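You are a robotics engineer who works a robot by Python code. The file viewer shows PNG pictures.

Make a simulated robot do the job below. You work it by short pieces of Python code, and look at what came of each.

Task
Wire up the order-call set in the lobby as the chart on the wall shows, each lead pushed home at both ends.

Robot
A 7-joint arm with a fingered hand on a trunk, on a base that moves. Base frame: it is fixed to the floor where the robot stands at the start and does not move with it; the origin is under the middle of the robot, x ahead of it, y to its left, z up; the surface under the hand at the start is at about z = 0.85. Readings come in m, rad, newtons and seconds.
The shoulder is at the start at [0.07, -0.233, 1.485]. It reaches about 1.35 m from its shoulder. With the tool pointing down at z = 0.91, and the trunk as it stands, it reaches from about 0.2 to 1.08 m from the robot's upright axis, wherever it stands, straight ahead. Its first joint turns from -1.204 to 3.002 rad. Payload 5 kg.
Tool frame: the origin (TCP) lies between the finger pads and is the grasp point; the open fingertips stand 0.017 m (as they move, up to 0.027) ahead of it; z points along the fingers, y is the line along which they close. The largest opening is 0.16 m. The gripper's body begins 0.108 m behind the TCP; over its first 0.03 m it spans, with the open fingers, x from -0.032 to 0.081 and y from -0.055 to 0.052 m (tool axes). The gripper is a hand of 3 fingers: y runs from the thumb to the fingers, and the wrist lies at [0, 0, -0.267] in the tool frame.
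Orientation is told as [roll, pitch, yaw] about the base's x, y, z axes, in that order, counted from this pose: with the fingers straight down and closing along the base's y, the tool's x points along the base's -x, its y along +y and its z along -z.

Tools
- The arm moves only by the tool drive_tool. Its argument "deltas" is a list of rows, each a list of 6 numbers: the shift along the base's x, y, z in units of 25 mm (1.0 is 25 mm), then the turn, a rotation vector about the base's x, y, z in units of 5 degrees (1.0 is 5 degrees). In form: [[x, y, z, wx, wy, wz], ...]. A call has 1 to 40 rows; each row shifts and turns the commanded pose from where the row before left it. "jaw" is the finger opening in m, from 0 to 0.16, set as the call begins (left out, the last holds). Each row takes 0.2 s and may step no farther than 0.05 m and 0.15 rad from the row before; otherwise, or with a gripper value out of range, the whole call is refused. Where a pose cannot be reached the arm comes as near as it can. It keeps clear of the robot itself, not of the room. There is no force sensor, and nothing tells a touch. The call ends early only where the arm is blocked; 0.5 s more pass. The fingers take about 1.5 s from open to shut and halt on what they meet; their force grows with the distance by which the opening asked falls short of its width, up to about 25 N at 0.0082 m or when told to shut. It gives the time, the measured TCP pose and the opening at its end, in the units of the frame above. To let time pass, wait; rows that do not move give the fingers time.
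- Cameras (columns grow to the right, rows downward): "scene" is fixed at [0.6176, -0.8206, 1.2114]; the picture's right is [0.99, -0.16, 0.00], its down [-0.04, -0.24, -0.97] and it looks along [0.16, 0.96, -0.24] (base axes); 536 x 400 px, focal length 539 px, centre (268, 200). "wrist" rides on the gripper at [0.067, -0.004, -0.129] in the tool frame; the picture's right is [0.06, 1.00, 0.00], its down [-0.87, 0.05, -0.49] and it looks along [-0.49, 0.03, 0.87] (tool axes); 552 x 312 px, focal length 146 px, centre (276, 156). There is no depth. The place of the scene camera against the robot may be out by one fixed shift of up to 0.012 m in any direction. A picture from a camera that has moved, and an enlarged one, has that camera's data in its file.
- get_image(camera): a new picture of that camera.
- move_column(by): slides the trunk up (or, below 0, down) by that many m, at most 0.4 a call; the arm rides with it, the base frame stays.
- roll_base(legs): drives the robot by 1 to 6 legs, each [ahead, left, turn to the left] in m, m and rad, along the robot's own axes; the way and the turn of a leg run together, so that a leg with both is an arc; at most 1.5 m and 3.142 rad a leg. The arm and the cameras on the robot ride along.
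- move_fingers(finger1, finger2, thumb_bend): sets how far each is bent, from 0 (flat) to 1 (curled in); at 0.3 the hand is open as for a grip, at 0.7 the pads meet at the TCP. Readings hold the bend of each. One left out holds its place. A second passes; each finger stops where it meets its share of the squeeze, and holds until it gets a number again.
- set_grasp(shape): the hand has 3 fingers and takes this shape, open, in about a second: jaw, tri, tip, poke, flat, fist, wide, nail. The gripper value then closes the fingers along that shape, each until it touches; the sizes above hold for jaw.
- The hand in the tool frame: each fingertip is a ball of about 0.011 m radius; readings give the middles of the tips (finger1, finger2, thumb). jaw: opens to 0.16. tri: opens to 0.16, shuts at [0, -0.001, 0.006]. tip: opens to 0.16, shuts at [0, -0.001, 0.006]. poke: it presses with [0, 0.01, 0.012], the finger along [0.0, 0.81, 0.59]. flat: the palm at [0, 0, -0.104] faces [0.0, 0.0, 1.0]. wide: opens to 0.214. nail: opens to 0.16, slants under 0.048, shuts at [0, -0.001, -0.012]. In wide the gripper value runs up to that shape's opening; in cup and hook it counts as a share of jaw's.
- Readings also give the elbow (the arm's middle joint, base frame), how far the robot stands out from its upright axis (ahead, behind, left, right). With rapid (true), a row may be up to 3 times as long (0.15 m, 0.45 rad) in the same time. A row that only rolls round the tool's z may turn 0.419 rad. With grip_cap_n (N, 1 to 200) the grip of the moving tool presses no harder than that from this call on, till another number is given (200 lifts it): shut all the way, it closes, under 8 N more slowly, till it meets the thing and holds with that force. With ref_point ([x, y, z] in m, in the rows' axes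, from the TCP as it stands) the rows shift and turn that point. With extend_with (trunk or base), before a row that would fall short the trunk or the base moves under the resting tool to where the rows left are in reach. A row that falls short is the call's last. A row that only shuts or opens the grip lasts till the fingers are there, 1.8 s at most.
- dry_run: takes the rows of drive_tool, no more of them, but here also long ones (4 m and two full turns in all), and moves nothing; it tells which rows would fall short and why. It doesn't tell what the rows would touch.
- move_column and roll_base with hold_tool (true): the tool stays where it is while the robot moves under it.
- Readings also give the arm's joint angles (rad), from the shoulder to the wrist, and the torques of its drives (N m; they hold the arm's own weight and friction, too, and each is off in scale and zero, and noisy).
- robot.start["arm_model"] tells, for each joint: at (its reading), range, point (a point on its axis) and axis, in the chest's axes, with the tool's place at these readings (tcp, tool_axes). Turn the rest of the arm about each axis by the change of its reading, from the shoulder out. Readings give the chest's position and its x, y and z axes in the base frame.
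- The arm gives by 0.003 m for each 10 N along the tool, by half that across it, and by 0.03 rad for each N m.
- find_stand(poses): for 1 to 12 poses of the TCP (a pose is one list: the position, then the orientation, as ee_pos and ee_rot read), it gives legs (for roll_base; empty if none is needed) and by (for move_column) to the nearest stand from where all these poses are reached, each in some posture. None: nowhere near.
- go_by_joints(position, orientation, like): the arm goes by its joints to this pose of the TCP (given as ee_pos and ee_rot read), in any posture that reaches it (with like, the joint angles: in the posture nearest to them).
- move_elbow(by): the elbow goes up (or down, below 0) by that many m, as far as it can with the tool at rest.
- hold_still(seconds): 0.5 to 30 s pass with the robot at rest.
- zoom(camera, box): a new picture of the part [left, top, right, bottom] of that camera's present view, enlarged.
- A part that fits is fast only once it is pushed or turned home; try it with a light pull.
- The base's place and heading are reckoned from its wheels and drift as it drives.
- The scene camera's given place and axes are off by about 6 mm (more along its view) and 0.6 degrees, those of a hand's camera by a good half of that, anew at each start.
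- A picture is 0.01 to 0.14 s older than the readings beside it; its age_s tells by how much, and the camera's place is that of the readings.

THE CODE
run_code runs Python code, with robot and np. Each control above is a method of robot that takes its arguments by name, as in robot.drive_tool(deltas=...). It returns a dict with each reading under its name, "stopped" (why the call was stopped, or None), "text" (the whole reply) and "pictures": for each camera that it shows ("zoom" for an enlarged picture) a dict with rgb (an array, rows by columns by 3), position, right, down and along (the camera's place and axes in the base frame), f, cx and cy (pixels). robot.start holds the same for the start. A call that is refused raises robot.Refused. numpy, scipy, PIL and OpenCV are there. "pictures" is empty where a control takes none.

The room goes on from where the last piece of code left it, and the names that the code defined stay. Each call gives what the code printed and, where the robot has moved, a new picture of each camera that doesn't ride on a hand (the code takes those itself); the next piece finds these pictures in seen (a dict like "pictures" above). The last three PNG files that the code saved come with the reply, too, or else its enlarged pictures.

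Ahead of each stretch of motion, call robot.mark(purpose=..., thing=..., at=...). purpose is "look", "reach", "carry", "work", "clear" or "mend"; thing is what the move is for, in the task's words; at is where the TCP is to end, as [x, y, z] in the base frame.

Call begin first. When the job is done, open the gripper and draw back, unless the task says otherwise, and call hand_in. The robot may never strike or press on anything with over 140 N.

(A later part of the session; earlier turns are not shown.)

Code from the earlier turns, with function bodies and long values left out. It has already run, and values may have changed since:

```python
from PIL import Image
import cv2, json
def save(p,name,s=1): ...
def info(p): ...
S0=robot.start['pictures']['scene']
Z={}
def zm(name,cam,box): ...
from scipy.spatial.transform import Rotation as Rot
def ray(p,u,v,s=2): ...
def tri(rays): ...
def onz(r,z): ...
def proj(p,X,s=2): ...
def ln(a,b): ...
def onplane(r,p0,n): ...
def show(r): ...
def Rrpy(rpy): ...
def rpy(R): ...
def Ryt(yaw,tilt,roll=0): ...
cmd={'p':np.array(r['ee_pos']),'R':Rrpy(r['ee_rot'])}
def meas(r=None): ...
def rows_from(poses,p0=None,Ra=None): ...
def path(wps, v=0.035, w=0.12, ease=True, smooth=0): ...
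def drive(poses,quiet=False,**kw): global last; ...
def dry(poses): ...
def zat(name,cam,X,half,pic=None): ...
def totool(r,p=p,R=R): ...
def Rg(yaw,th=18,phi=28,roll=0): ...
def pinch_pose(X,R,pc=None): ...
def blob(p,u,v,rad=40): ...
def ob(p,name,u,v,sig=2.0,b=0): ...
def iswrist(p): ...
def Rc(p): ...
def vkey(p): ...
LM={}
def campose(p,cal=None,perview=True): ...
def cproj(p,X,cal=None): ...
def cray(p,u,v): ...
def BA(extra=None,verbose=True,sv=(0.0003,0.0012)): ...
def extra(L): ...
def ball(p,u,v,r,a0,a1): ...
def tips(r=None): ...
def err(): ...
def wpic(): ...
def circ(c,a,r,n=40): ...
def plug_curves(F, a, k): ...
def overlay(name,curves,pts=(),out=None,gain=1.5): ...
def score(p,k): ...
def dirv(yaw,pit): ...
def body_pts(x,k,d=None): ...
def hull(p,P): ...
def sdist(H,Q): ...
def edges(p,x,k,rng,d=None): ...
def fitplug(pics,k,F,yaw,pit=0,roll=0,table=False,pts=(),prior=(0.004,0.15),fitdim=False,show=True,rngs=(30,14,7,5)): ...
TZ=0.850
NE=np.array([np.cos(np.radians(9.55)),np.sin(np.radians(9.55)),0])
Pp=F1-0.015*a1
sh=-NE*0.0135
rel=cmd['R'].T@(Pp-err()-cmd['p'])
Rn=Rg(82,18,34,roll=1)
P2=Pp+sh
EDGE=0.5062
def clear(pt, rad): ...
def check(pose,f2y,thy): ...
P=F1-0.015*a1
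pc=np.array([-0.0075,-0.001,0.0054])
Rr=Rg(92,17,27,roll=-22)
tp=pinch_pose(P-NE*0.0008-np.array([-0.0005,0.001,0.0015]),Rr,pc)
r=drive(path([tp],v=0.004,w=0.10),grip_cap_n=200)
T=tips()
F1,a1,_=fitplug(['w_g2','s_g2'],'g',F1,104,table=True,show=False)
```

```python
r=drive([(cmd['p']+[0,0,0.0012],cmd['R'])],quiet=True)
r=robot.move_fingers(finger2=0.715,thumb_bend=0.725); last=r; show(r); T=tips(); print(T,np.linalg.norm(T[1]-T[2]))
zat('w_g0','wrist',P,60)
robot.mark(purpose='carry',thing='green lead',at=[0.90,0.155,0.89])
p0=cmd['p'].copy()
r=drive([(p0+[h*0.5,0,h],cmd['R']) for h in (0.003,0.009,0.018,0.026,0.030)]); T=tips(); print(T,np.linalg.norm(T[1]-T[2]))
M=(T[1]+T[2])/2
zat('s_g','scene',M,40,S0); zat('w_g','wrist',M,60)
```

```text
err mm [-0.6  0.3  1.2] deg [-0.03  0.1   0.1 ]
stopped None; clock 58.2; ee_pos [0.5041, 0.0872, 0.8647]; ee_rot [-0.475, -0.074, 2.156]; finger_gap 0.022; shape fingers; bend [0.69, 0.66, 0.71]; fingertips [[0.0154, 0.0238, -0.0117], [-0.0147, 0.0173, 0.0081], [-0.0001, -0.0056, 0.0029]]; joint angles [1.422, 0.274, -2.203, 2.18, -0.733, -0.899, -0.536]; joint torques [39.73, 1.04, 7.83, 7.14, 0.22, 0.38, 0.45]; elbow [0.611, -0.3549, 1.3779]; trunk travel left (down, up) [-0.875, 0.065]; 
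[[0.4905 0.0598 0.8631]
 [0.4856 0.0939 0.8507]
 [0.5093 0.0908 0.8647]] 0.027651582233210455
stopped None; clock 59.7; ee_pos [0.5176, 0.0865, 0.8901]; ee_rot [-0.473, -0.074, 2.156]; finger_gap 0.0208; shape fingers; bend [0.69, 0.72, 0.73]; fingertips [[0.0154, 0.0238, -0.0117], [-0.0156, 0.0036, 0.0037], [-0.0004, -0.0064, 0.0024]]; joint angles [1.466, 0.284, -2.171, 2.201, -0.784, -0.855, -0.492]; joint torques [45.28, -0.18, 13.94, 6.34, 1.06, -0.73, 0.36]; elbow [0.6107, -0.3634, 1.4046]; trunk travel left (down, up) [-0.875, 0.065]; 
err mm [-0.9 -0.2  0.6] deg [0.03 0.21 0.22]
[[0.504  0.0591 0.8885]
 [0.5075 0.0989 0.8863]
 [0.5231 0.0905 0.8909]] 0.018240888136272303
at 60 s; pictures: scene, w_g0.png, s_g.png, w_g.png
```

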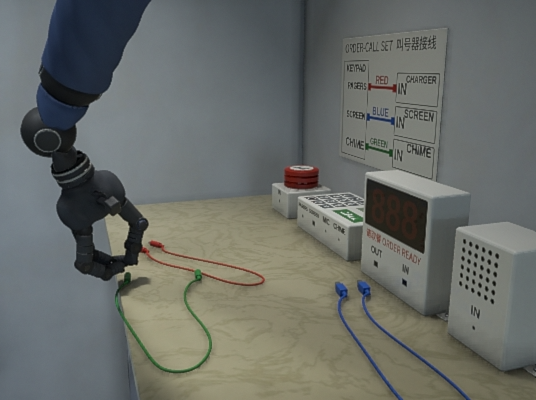

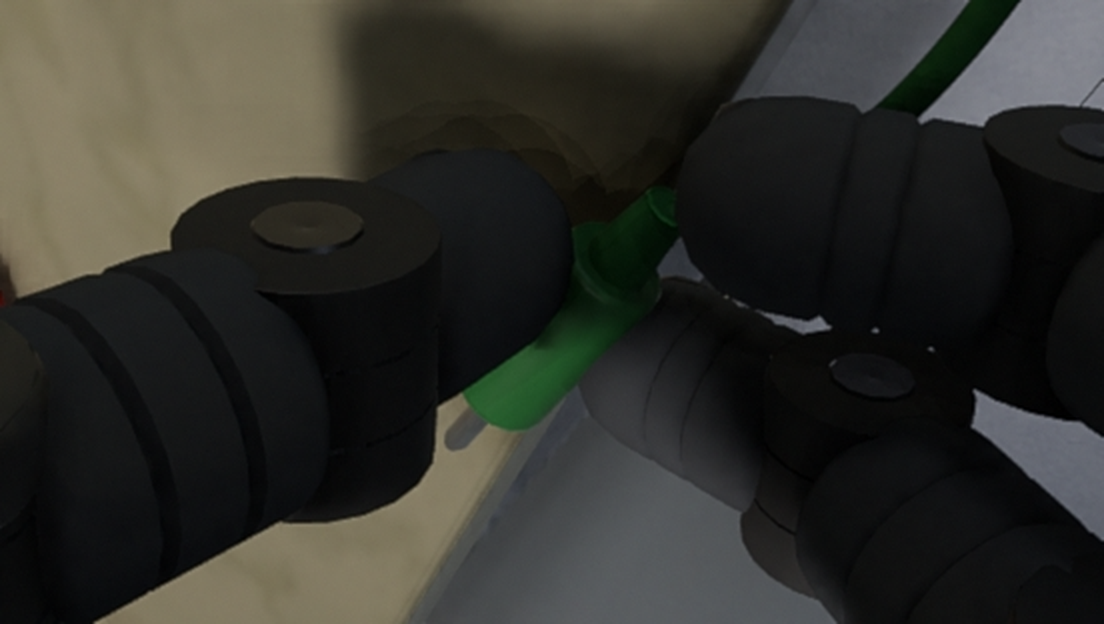

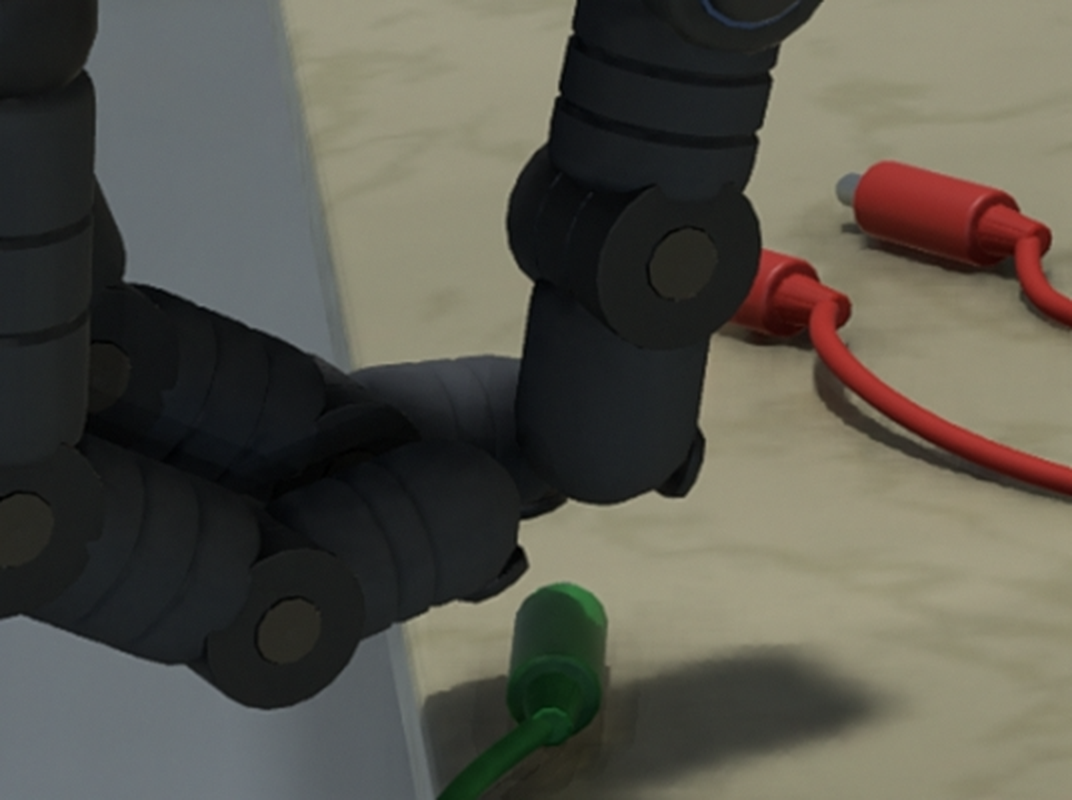

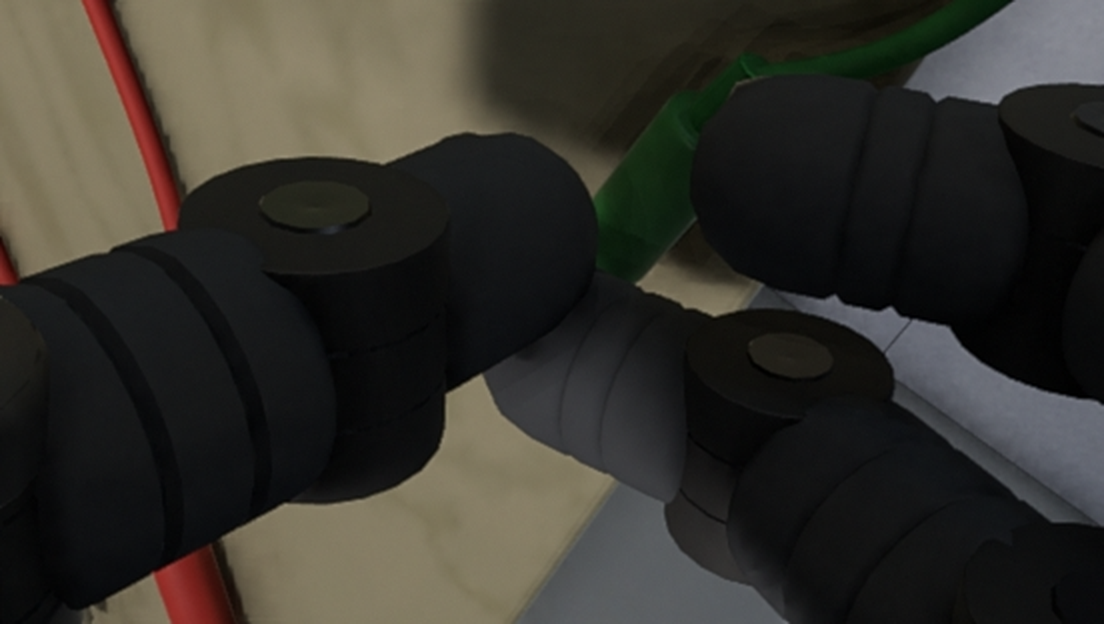

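```python
zm('s_g','scene',[90,245,170,305])
F1,a1,_=fitplug(['s_g','w_g'],'g',np.array([0.512,0.112,0.856]),88,table=True,prior=(0.01,0.3))
print('pinch',F1-0.015*a1,(F1-0.015*a1)@NE-EDGE)
```

```text
F [0.5137 0.1074 0.8569] yaw/pit/roll [92.54  0.2   0.  ] dims [26.  6.] n [78, 52] rms px [0.61, 1.08]
pinch [0.5143 0.0924 0.8568] 0.016331376564489686
at 60 s; pictures: s_g.png, s_g_o.png, w_g_o.png
```

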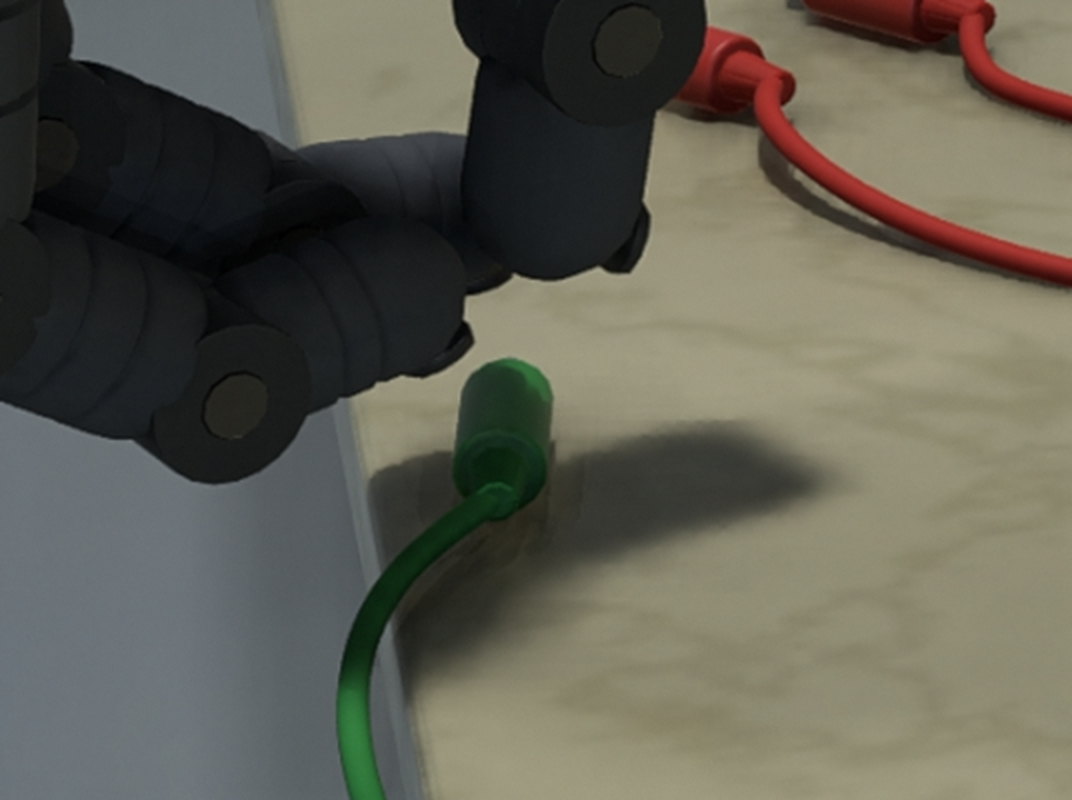

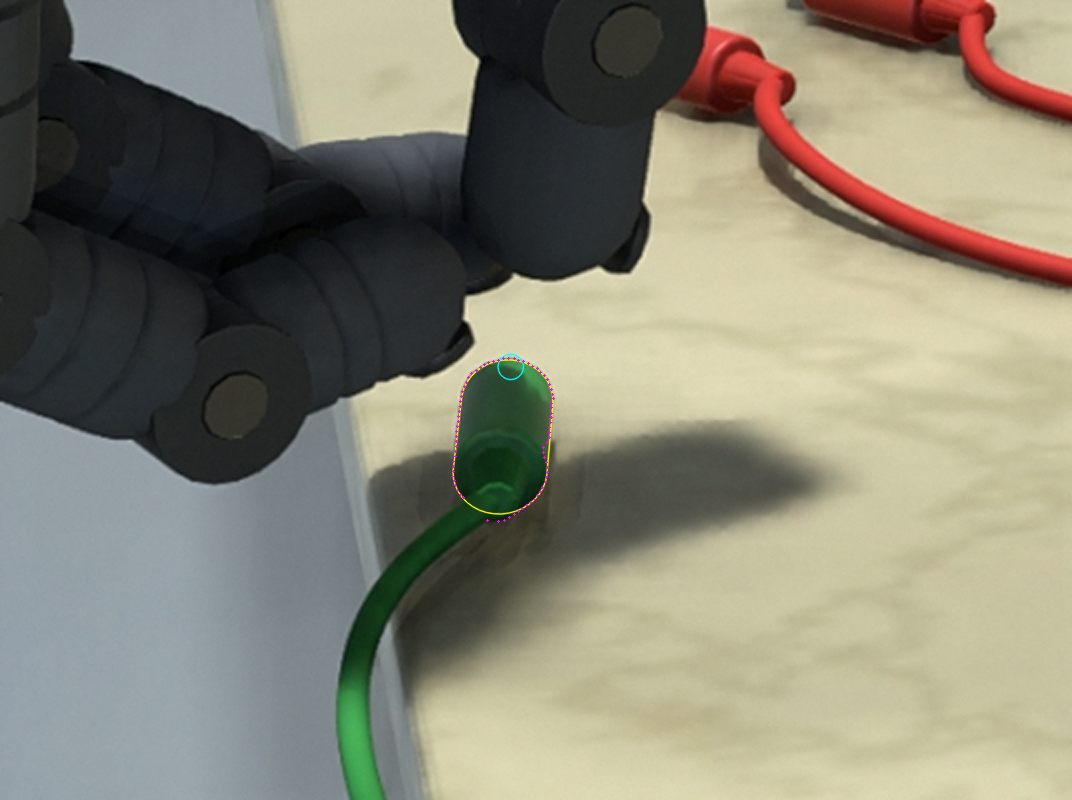

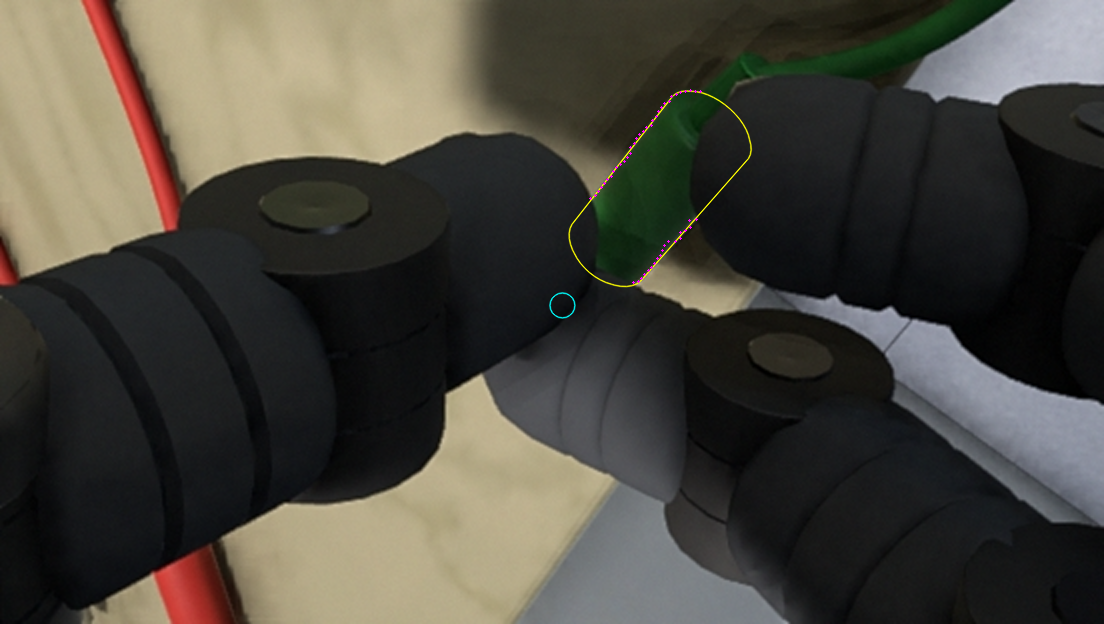

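```python
robot.mark(purpose='mend',thing='green lead',at=[0.505,0.085,0.861])
r=robot.move_fingers(finger2=0.67,thumb_bend=0.665); last=r; show(r)
e=np.array([-0.0004,0.0004,0.0012]); P=F1-0.0155*a1; P[2]=0.8565
Ra=Rg(92,17,29,roll=0); pc0=np.array([-0.0075,-0.0003,0.0055]); pc=np.array([-0.0075,0.0036,0.0049])
Pe=P-NE*(P@NE-EDGE-0.0008)
B=pinch_pose(Pe-e,Rg(92,17,29,roll=-19),pc); print(check((B[0]+e,B[1]),16.7,-18.6),check((B[0]+e,B[1]),16.7,-10.3))
A=pinch_pose(P+[0,0,0.0095]-e,Ra,pc0); A0=pinch_pose(P+[0,0,0.022]-e,Ra,pc0); A2=pinch_pose(Pe+NE*0.0035+[0,0,0.0095]-e,Ra,pc0)
poses=path([A0],v=0.01,w=0.12,ease=False)+[(0.5*(A0[0]+A[0]),Ra),A,A]
sv=dict(cmd); cmd.update(p=A[0],R=Ra); poses+=path([A2],v=0.005,ease=False); cmd.update(p=A2[0],R=Ra); poses+=path([B],v=0.004,w=0.08); cmd.update(sv)
r=drive(poses); T=tips(); print(T); print(check(meas(),16.7,-18.6))
zat('s_g2','scene',Pe,40,S0); zat('w_g2','wrist',Pe,60)
F1,a1,_=fitplug(['w_g2','s_g2'],'g',Pe+0.015*dirv(np.radians(98),0),98,show=False); print(F1-0.015*a1)
```

```text
stopped None; clock 60.6; ee_pos [0.5175, 0.0866, 0.8899]; ee_rot [-0.473, -0.074, 2.156]; finger_gap 0.0338; shape fingers; bend [0.69, 0.67, 0.66]; fingertips [[0.0154, 0.0238, -0.0117], [-0.0151, 0.0168, 0.006], [0.0002, -0.0197, 0.0048]]; joint angles [1.466, 0.284, -2.171, 2.201, -0.784, -0.855, -0.492]; joint torques [45.84, 0.18, 15.18, 6.14, 1.26, -0.96, 0.3]; elbow [0.6107, -0.3634, 1.4046]; trunk travel left (down, up) [-0.875, 0.065]; 
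{'f1': 6.0, 'f1nA': 5.8, 'f1nB': 1.0, 'f2': 2.4, 'f2nA': 5.3, 'f2nB': 10.5, 'th': 3.8, 'thnA': 5.4, 'thnB': 6.4} {'f1': 6.0, 'f1nA': 5.8, 'f1nB': 1.0, 'f2': 2.4, 'f2nA': 5.3, 'f2nB': 10.5, 'th': 0.4, 'thnA': 1.9, 'thnB': 2.9}
stopped None; clock 64.5; ee_pos [0.5056, 0.083, 0.8626]; ee_rot [-0.432, -0.085, 2.181]; finger_gap 0.034; shape fingers; bend [0.69, 0.67, 0.66]; fingertips [[0.0154, 0.0238, -0.0117], [-0.0149, 0.0163, 0.0064], [0.0002, -0.0197, 0.0048]]; joint angles [1.426, 0.293, -2.194, 2.166, -0.726, -0.826, -0.581]; joint torques [45.75, 1.47, 15.15, 5.84, 1.36, -0.61, 0.25]; elbow [0.6084, -0.3645, 1.3851]; trunk travel left (down, up) [-0.875, 0.065]; 
err mm [ 0.5 -0.1  2. ] deg [-0.01  0.11  0.04]
[[0.4927 0.0552 0.862 ]
 [0.4865 0.0891 0.8513]
 [0.5222 0.094  0.8665]]
{'f1': 6.0, 'f1nA': 5.4, 'f1nB': 1.8, 'f2': 1.6, 'f2nA': 4.5, 'f2nB': 9.7, 'th': 4.6, 'thnA': 6.1, 'thnB': 7.1}
F [0.5031 0.1068 0.8569] yaw/pit/roll [101.1    1.94   0.  ] dims [26.  6.] n [97, 75] rms px [1.0, 2.5]
[0.506  0.0921 0.8564]
at 64 s; pictures: scene, s_g2.png, w_g2.png
```

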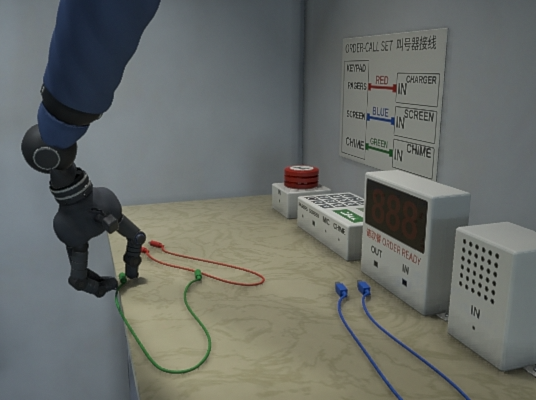

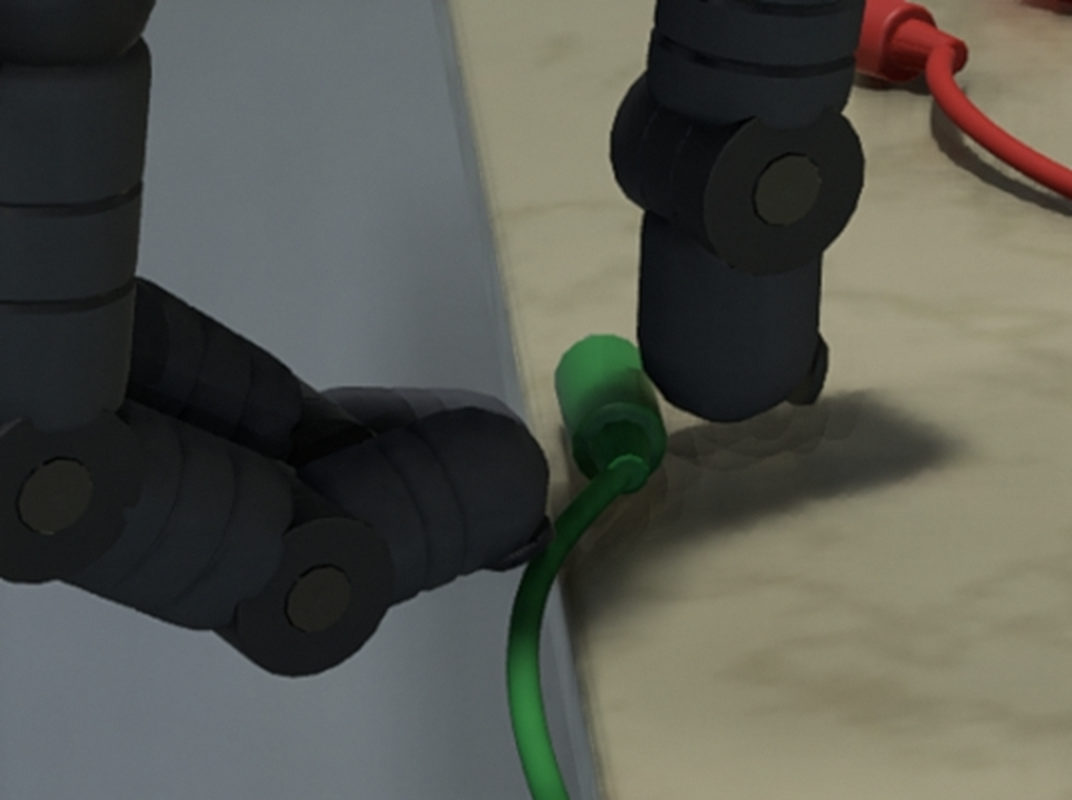

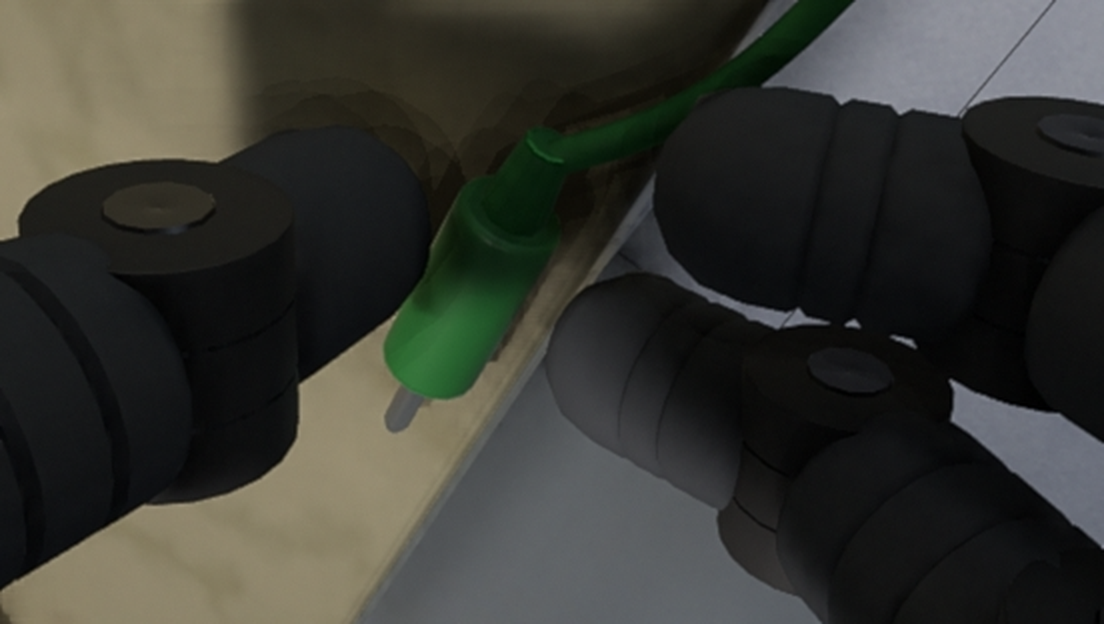

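```python
r=drive([(cmd['p']+[-0.001,0,-0.0012],cmd['R'])],quiet=True); print(tips())
r=robot.move_fingers(thumb_bend=0.71); last=r; show(r); T=tips(); print(T,np.linalg.norm(T[1]-T[2]))
zat('s_g2','scene',Pe,40,S0); zat('w_g2','wrist',Pe,60)
F1,a1,_=fitplug(['w_g2','s_g2'],'g',Pe+0.015*dirv(np.radians(95),0),95,show=False)
def offs(F,a,T=None):
    T=tips() if T is None else T; d=T[1]-T[2]; nn=np.cross(a,d); nn/=np.linalg.norm(nn); nn*=np.sign(nn[2])
    dist=[np.linalg.norm(np.cross(t-F,a))*1000 for t in T[1:]]
    print('axis above pinch line mm',round(float((F-T[1])@nn*1000),2),'tips behind front',np.round((F-T[1:])@a*1000,1),'tip-axis',np.round(dist,1))
offs(F1,a1)
```

```text
err mm [-0.9 -0.7  3. ] deg [-0.01  0.11  0.04]
[[0.4903 0.0546 0.8618]
 [0.4841 0.0885 0.8511]
 [0.5198 0.0934 0.8663]]
stopped None; clock 66.3; ee_pos [0.5041, 0.0847, 0.862]; ee_rot [-0.434, -0.086, 2.182]; finger_gap 0.024; shape fingers; bend [0.69, 0.66, 0.71]; fingertips [[0.0154, 0.0238, -0.0117], [-0.015, 0.0173, 0.007], [0.0, -0.0097, 0.0034]]; joint angles [1.424, 0.293, -2.194, 2.166, -0.724, -0.829, -0.583]; joint torques [43.42, 0.98, 13.0, 6.05, 1.25, -0.06, 0.06]; elbow [0.6066, -0.3651, 1.3861]; trunk travel left (down, up) [-0.875, 0.065]; 
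[[0.4912 0.0569 0.8613]
 [0.4844 0.0906 0.8497]
 [0.5125 0.0905 0.863 ]] 0.031095980447639903
F [0.496  0.1018 0.8581] yaw/pit/roll [96.71  1.86  0.  ] dims [26.  6.] n [42, 41] rms px [0.91, 1.0]
axis above pinch line mm 1.67 tips behind front [10.1 13. ] tip-axis [15.1 16. ]
at 66 s; pictures: scene, s_g2.png, w_g2.png
```

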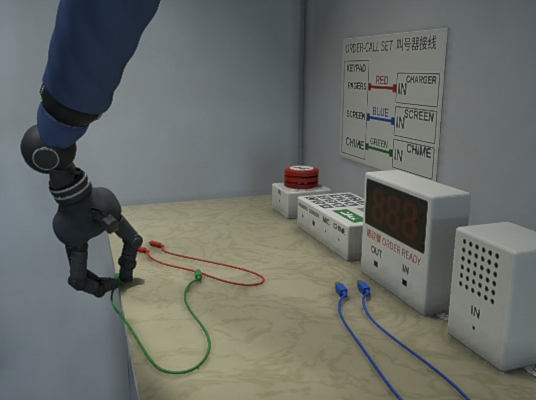

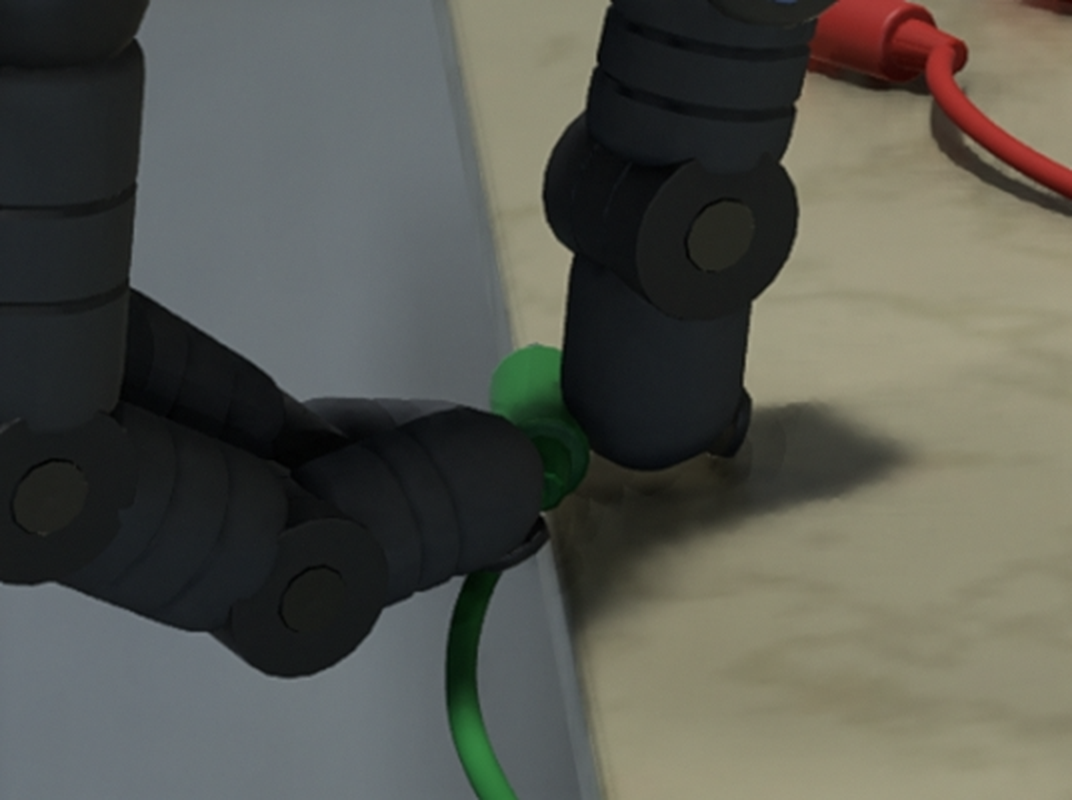

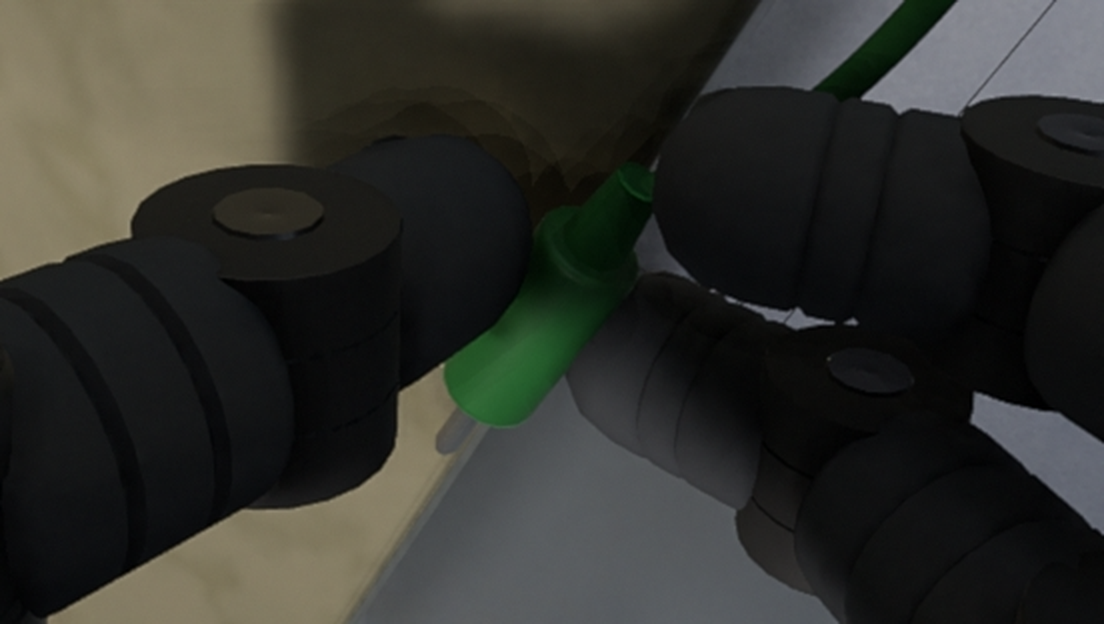

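```python
robot.mark(purpose='carry',thing='green lead',at=[0.90,0.155,0.89])
p0=cmd['p'].copy()
r=drive([(p0-NE*o+[0,0,h],cmd['R']) for o,h in ((0.002,0.003),(0.003,0.010),(0.003,0.020),(0.003,0.028),(0.003,0.031))]); T=tips(); print(T,np.linalg.norm(T[1]-T[2]))
M=(T[1]+T[2])/2
zat('s_g','scene',M,40,S0); zat('w_g','wrist',M,60)
```

```text
stopped None; clock 67.7; ee_pos [0.5014, 0.0828, 0.893]; ee_rot [-0.431, -0.083, 2.183]; finger_gap 0.0266; shape fingers; bend [0.69, 0.68, 0.7]; fingertips [[0.0154, 0.0238, -0.0117], [-0.0148, 0.0149, 0.0066], [0.0002, -0.0105, 0.0058]]; joint angles [1.47, 0.286, -2.173, 2.213, -0.792, -0.812, -0.497]; joint torques [45.04, 1.36, 13.99, 4.08, 1.17, -0.69, 0.29]; elbow [0.6168, -0.362, 1.4082]; trunk travel left (down, up) [-0.875, 0.065]; 
err mm [0.3 0.2 2.6] deg [-0.14  0.09  0.16]
[[0.4886 0.055  0.8924]
 [0.4835 0.0895 0.882 ]
 [0.5113 0.0896 0.8921]] 0.029509320561476815
at 68 s; pictures: scene, s_g.png, w_g.png
```

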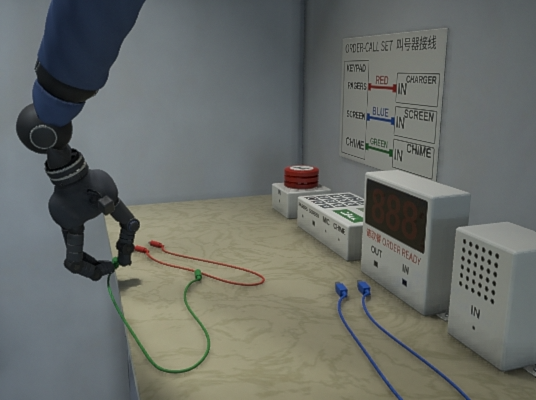

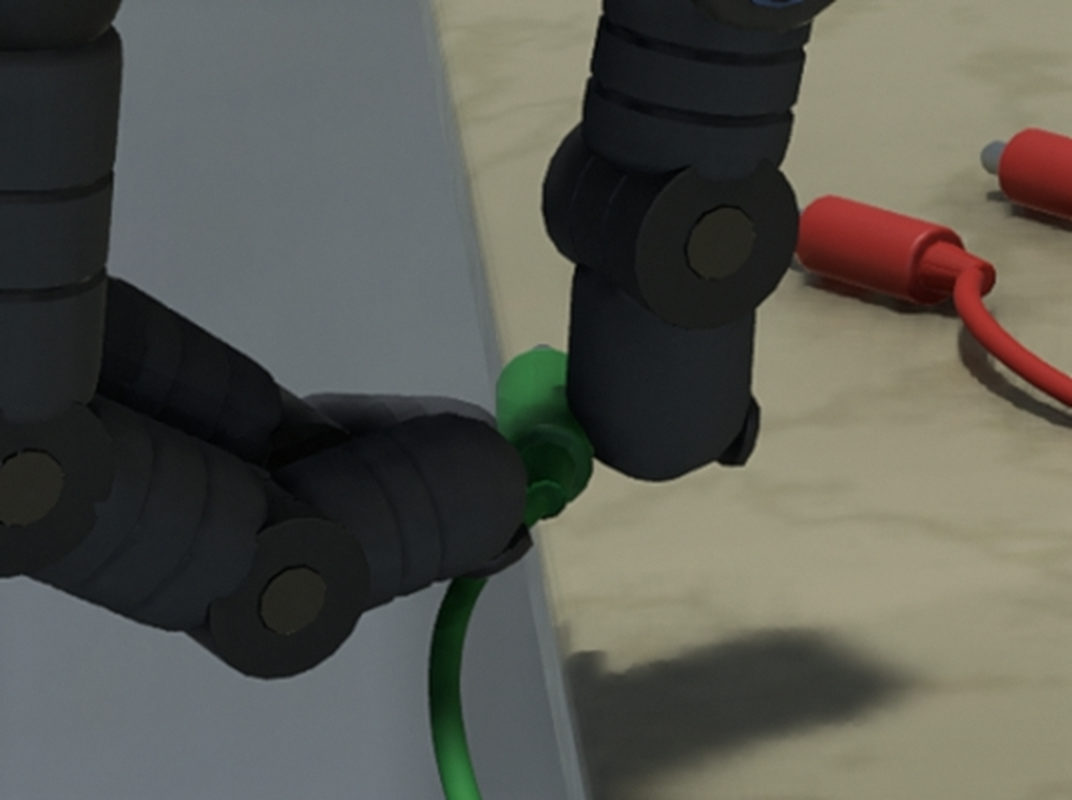

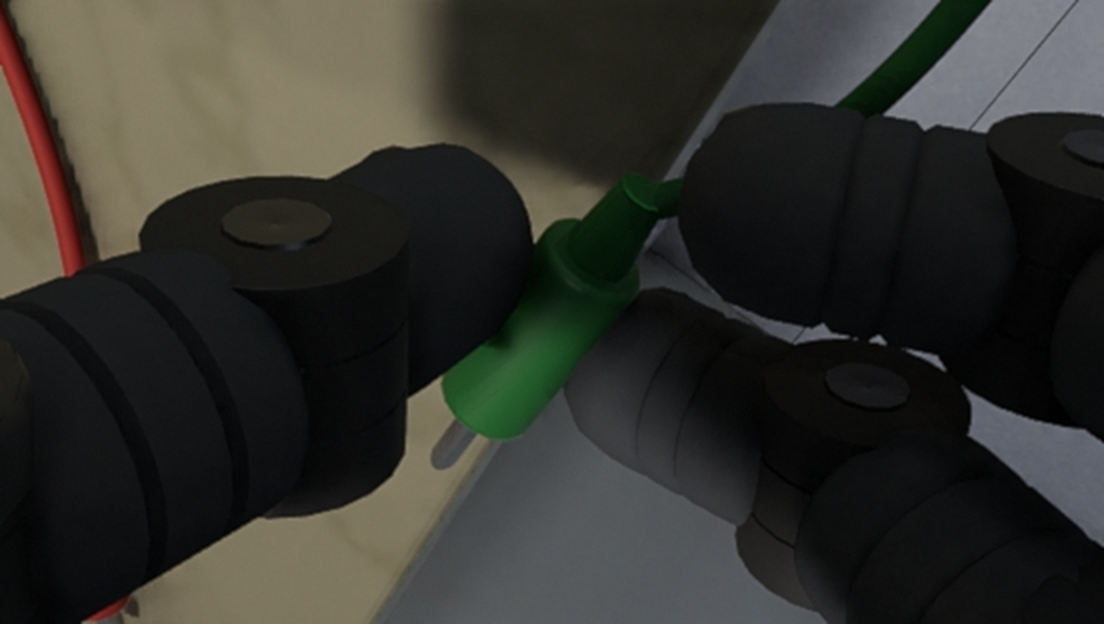

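```python
F1,a1,_=fitplug(['w_g','s_g'],'g',M+0.013*dirv(np.radians(93),0),93,pts=[('w_g',0.01225,443,458)]); offs(F1,a1)
def inhand(F,a):
    p,R=meas(); return R.T@(F-p),R.T@a
HF,HA=inhand(F1,a1); print(HF*1000,HA)
Fw,aw,_=fitplug(['w_g'],'g',F1,93,pts=[('w_g',0.01225,443,458)],show=False); offs(Fw,aw); print(inhand(Fw,aw))
NS=np.array([np.cos(np.radians(9.6)),np.sin(np.radians(9.6)),0]); TS=np.array([-NS[1],NS[0],0])
def hold_pose(Ftarget,Rnom,adir=None):
    # turn Rnom by the least angle that lays the held plug along adir, and put its front at Ftarget
    adir=NS if adir is None else adir; b=Rnom@HA; ax=np.cross(b,adir); ang=np.arctan2(np.linalg.norm(ax),b@adir)
    R=Rot.from_rotvec(ax/np.linalg.norm(ax)*ang).as_matrix()@Rnom
    return (np.array(Ftarget)-R@HF,R)
pre=hold_pose(LM['CHIME']-NS*0.034,Rg(9.6,17,29,roll=-5)); print(np.degrees(rpy(pre[1])))
mid1=(cmd['p']+[0.04,0.015,0.065],Rg(80,17,29,roll=-16)); mid2=(pre[0]-NS*0.09+[0,0,0.045],Rg(20,17,29,roll=-6))
dry([mid1,mid2,pre,hold_pose(LM['CHIME'],pre[1])])
```

```text
F [0.4943 0.1054 0.8875] yaw/pit/roll [94.35  6.29 -0.  ] dims [26.  6.] n [33, 42] rms px [1.85, 2.53]
axis above pinch line mm -0.63 tips behind front [15.6 16.5] tip-axis [12.6 17. ]
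[-22.0438  -3.4665   9.7121] [-0.8606 -0.4774  0.1774]
F [0.4936 0.1026 0.8896] yaw/pit/roll [95.87  1.09 -0.  ] dims [26.  6.] n [33] rms px [0.36]
axis above pinch line mm 2.93 tips behind front [12.1 14.7] tip-axis [13.5 16.5]
(array([-0.0203, -0.0024,  0.0068]), array([-0.8713, -0.4209,  0.2523]))
[-9.3743 -6.4454 39.5936]
every row is in reach
fingertips at the last pose, as now bent (base frame): [[0.872, 0.156, 0.898], [0.904, 0.167, 0.885], [0.908, 0.138, 0.888]]
at 68 s; pictures: scene, w_g_o.png, s_g_o.png
```

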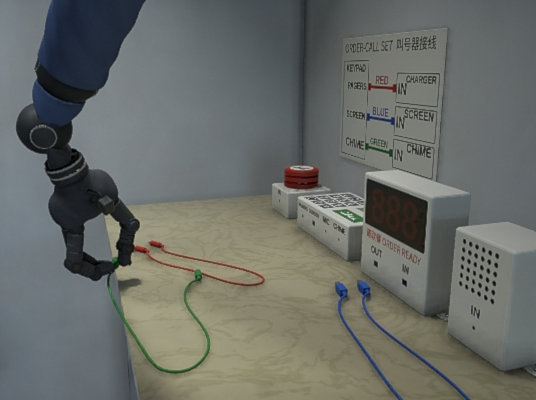

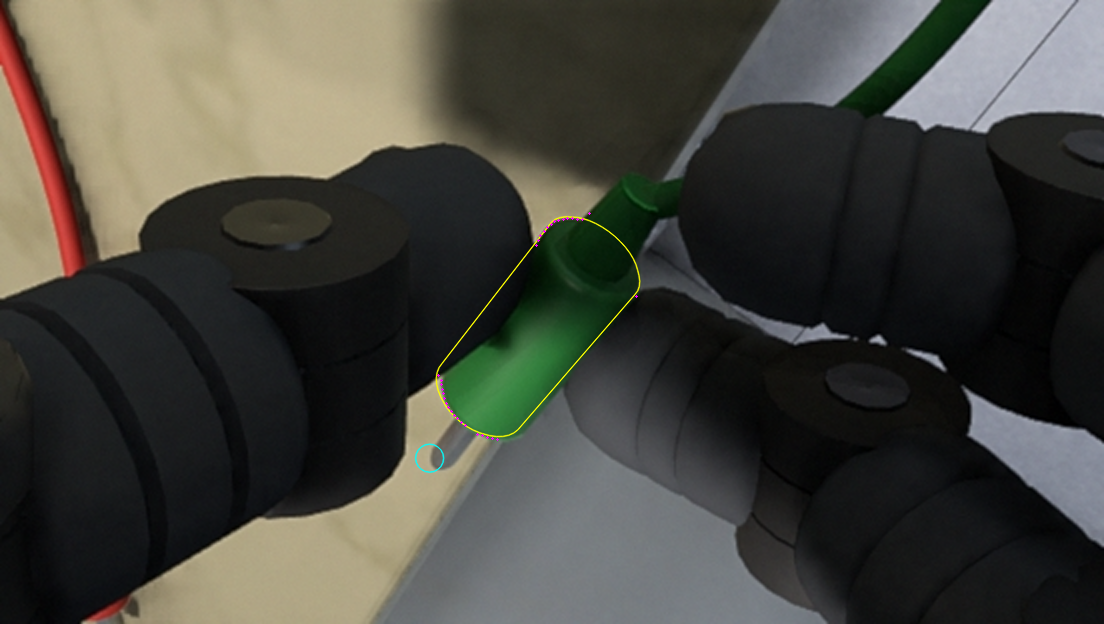

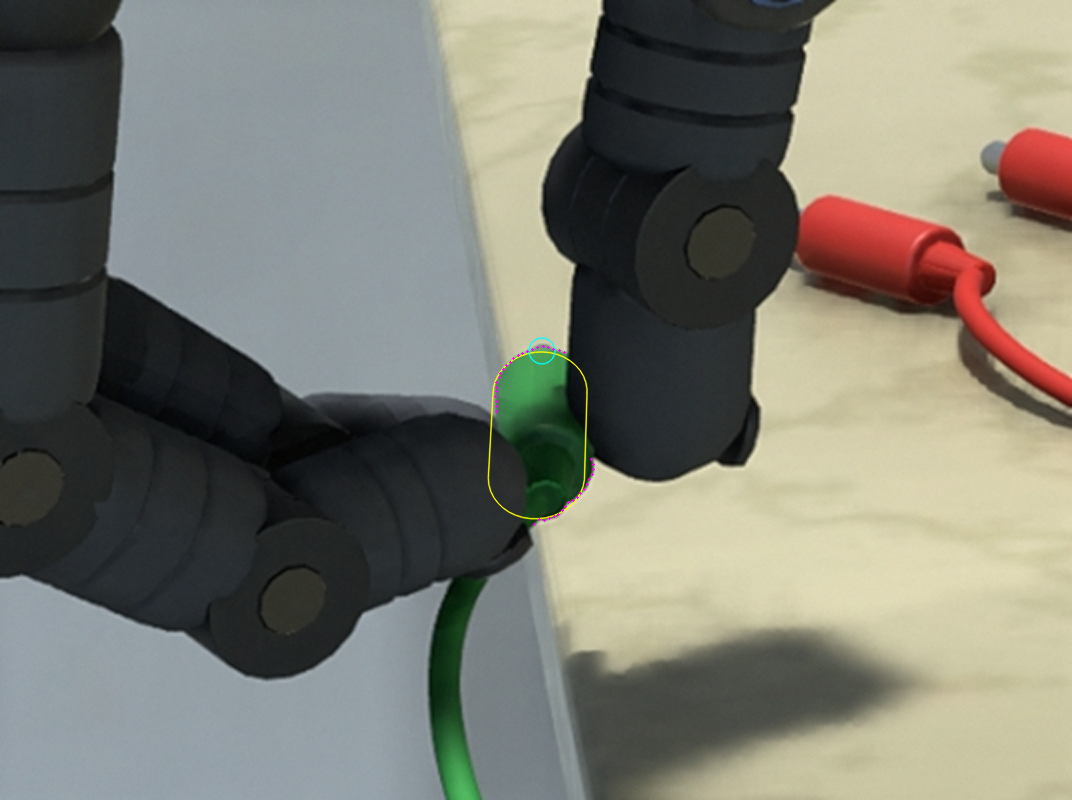

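```python
HF=np.array([-0.021,-0.0028,0.0083]); HA=np.array([-0.868,-0.44,0.23]); HA/=np.linalg.norm(HA)
pre=hold_pose(LM['CHIME']-NS*0.034,Rg(9.6,17,29,roll=-5)); pre=(pre[0]-[0,0,0.0015],pre[1])
mid2=(pre[0]-NS*0.09+[0,0,0.045],Rg(20,17,29,roll=-6))
robot.mark(purpose='carry',thing='green lead',at=[float(v) for v in hold_pose(LM['CHIME'],pre[1])[0]])
r=drive(path([mid1,mid2,pre],v=0.028,w=0.12,smooth=1.5)); T=tips(); print(T,np.linalg.norm(T[1]-T[2]))
C=LM['CHIME']-NS*0.025
zat('s_g','scene',C,45,S0); zat('w_g','wrist',C,46)
```

```text
stopped None; clock 71.8; ee_pos [0.8679, 0.1413, 0.889]; ee_rot [-0.192, -0.16, 0.664]; finger_gap 0.0266; shape fingers; bend [0.69, 0.68, 0.7]; fingertips [[0.0154, 0.0238, -0.0117], [-0.0148, 0.0149, 0.0066], [0.0002, -0.0105, 0.0058]]; joint angles [1.44, 0.016, -1.908, 1.216, -1.175, -0.26, 0.569]; joint torques [61.38, -0.37, 16.22, -1.27, 0.57, -0.37, 0.13]; elbow [0.6261, -0.2066, 1.3986]; trunk travel left (down, up) [-0.875, 0.065]; 
err mm [-0.1 -0.4  2.8] deg [0.03 0.1  0.03]
[[0.8393 0.1514 0.8934]
 [0.8723 0.1617 0.8822]
 [0.8752 0.1326 0.8853]] 0.02950932056147685
at 72 s; pictures: scene, s_g.png, w_g.png
```

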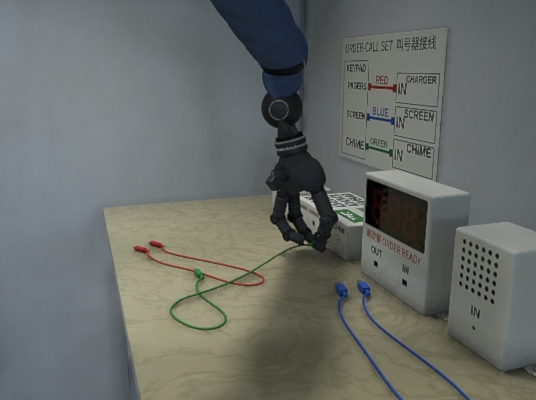

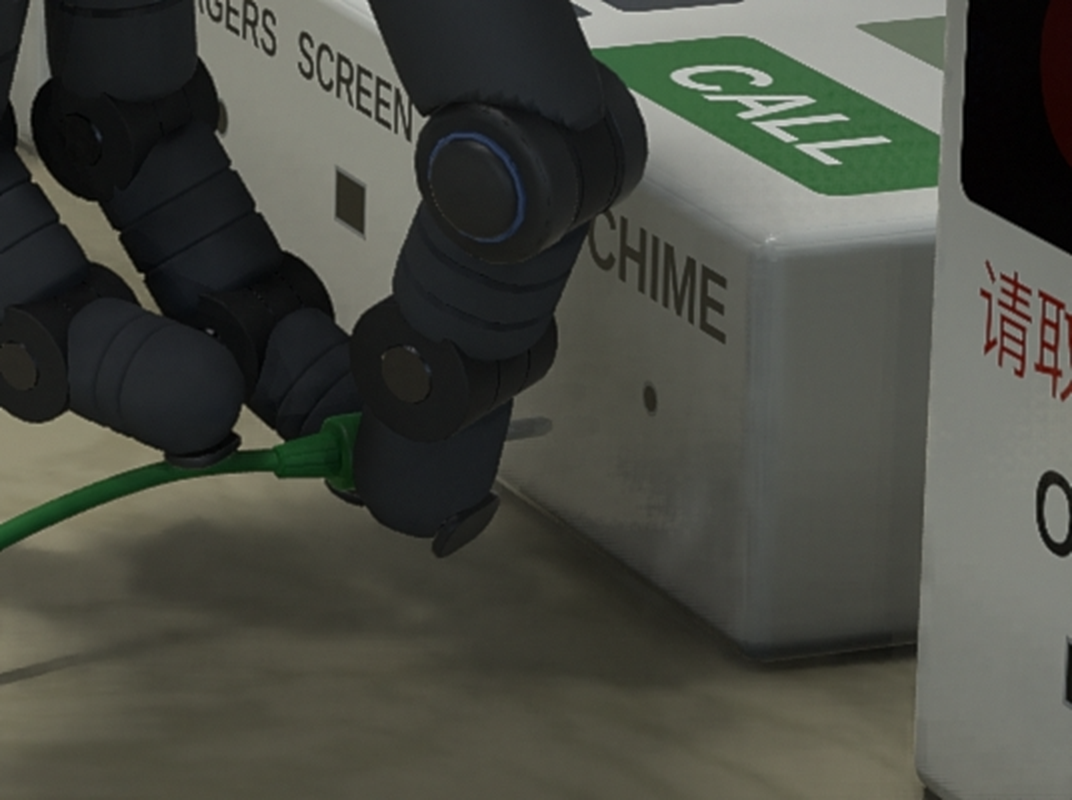

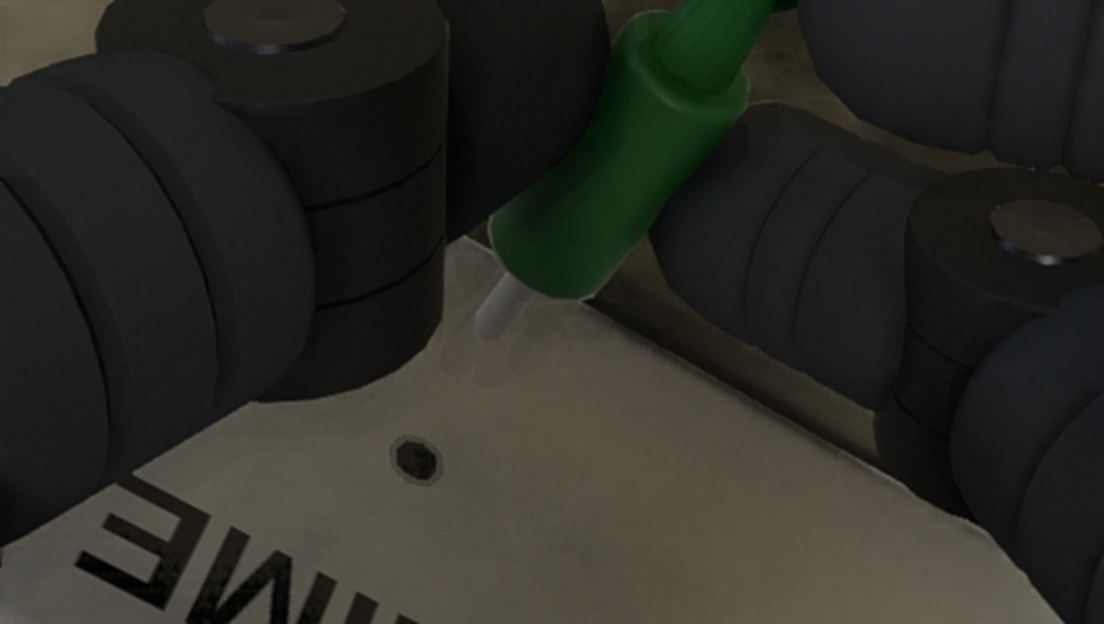

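```python
from PIL import ImageDraw
def crops(items,out='crop.png',half=45,k=6):
    # items: (picture, u, v[, marks]) in 2x pixels; marks = [(u,v,r)]
    tiles=[]
    for it in items:
        p=Z[it[0]]; u,v=int(round(it[1]/2))*2,int(round(it[2]/2))*2; im=np.asarray(p['rgb']).astype(np.float32)
        Mx=np.array([[0.5/k,0,(u-half)/2-0.5+0.25/k],[0,0.5/k,(v-half)/2-0.5+0.25/k]])
        c=cv2.warpAffine(im,Mx,(2*half*k,2*half*k),flags=cv2.INTER_CUBIC|cv2.WARP_INVERSE_MAP,borderMode=cv2.BORDER_REPLICATE)
        c=cv2.GaussianBlur(c,(0,0),k*0.6); lo,hi=np.percentile(c,[1,99.5]); c=np.clip((c-lo)/(hi-lo),0,1)*255
        I=Image.fromarray(c.astype(np.uint8)); d=ImageDraw.Draw(I)
        for t in range(-half,half+1):
            if (u+t)%10==0: d.line([((t+half)*k,0),((t+half)*k,8)],fill=(255,255,0)); d.text(((t+half)*k+2,8),str(u+t),fill=(255,255,0))
            if (v+t)%10==0: d.line([(0,(t+half)*k),(8,(t+half)*k)],fill=(255,255,0)); d.text((10,(t+half)*k-5),str(v+t),fill=(255,255,0))
        for m in (it[3] if len(it)>3 else []):
            x,y,rr=(m[0]-u+half)*k,(m[1]-v+half)*k,m[2]*k; d.ellipse([x-rr,y-rr,x+rr,y+rr],outline=(255,0,255)); d.ellipse([x-1,y-1,x+1,y+1],fill=(255,0,255))
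        tiles.append(np.array(I))
    n=len(tiles); cols=min(n,2); 
    while len(tiles)%cols: tiles.append(tiles[0]*0)
    Image.fromarray(np.vstack([np.hstack(tiles[i:i+cols]) for i in range(0,len(tiles),cols)])).save(out)
w=wpic(); save(w,'w5.png',2); W5=w
zat('w_k','wrist',(LM['SCREEN']+LM['PAGERS'])/2,60,w)
crops([('s_g',535,428,[(543,427,8.5)]),('w_g',498,315,[(491,323,17)]),('s_g',300,460,[(276,462,13)]),('w_g',417,460)])
```

```text
at 72 s; pictures: w5.png, w_k.png, crop.png
```

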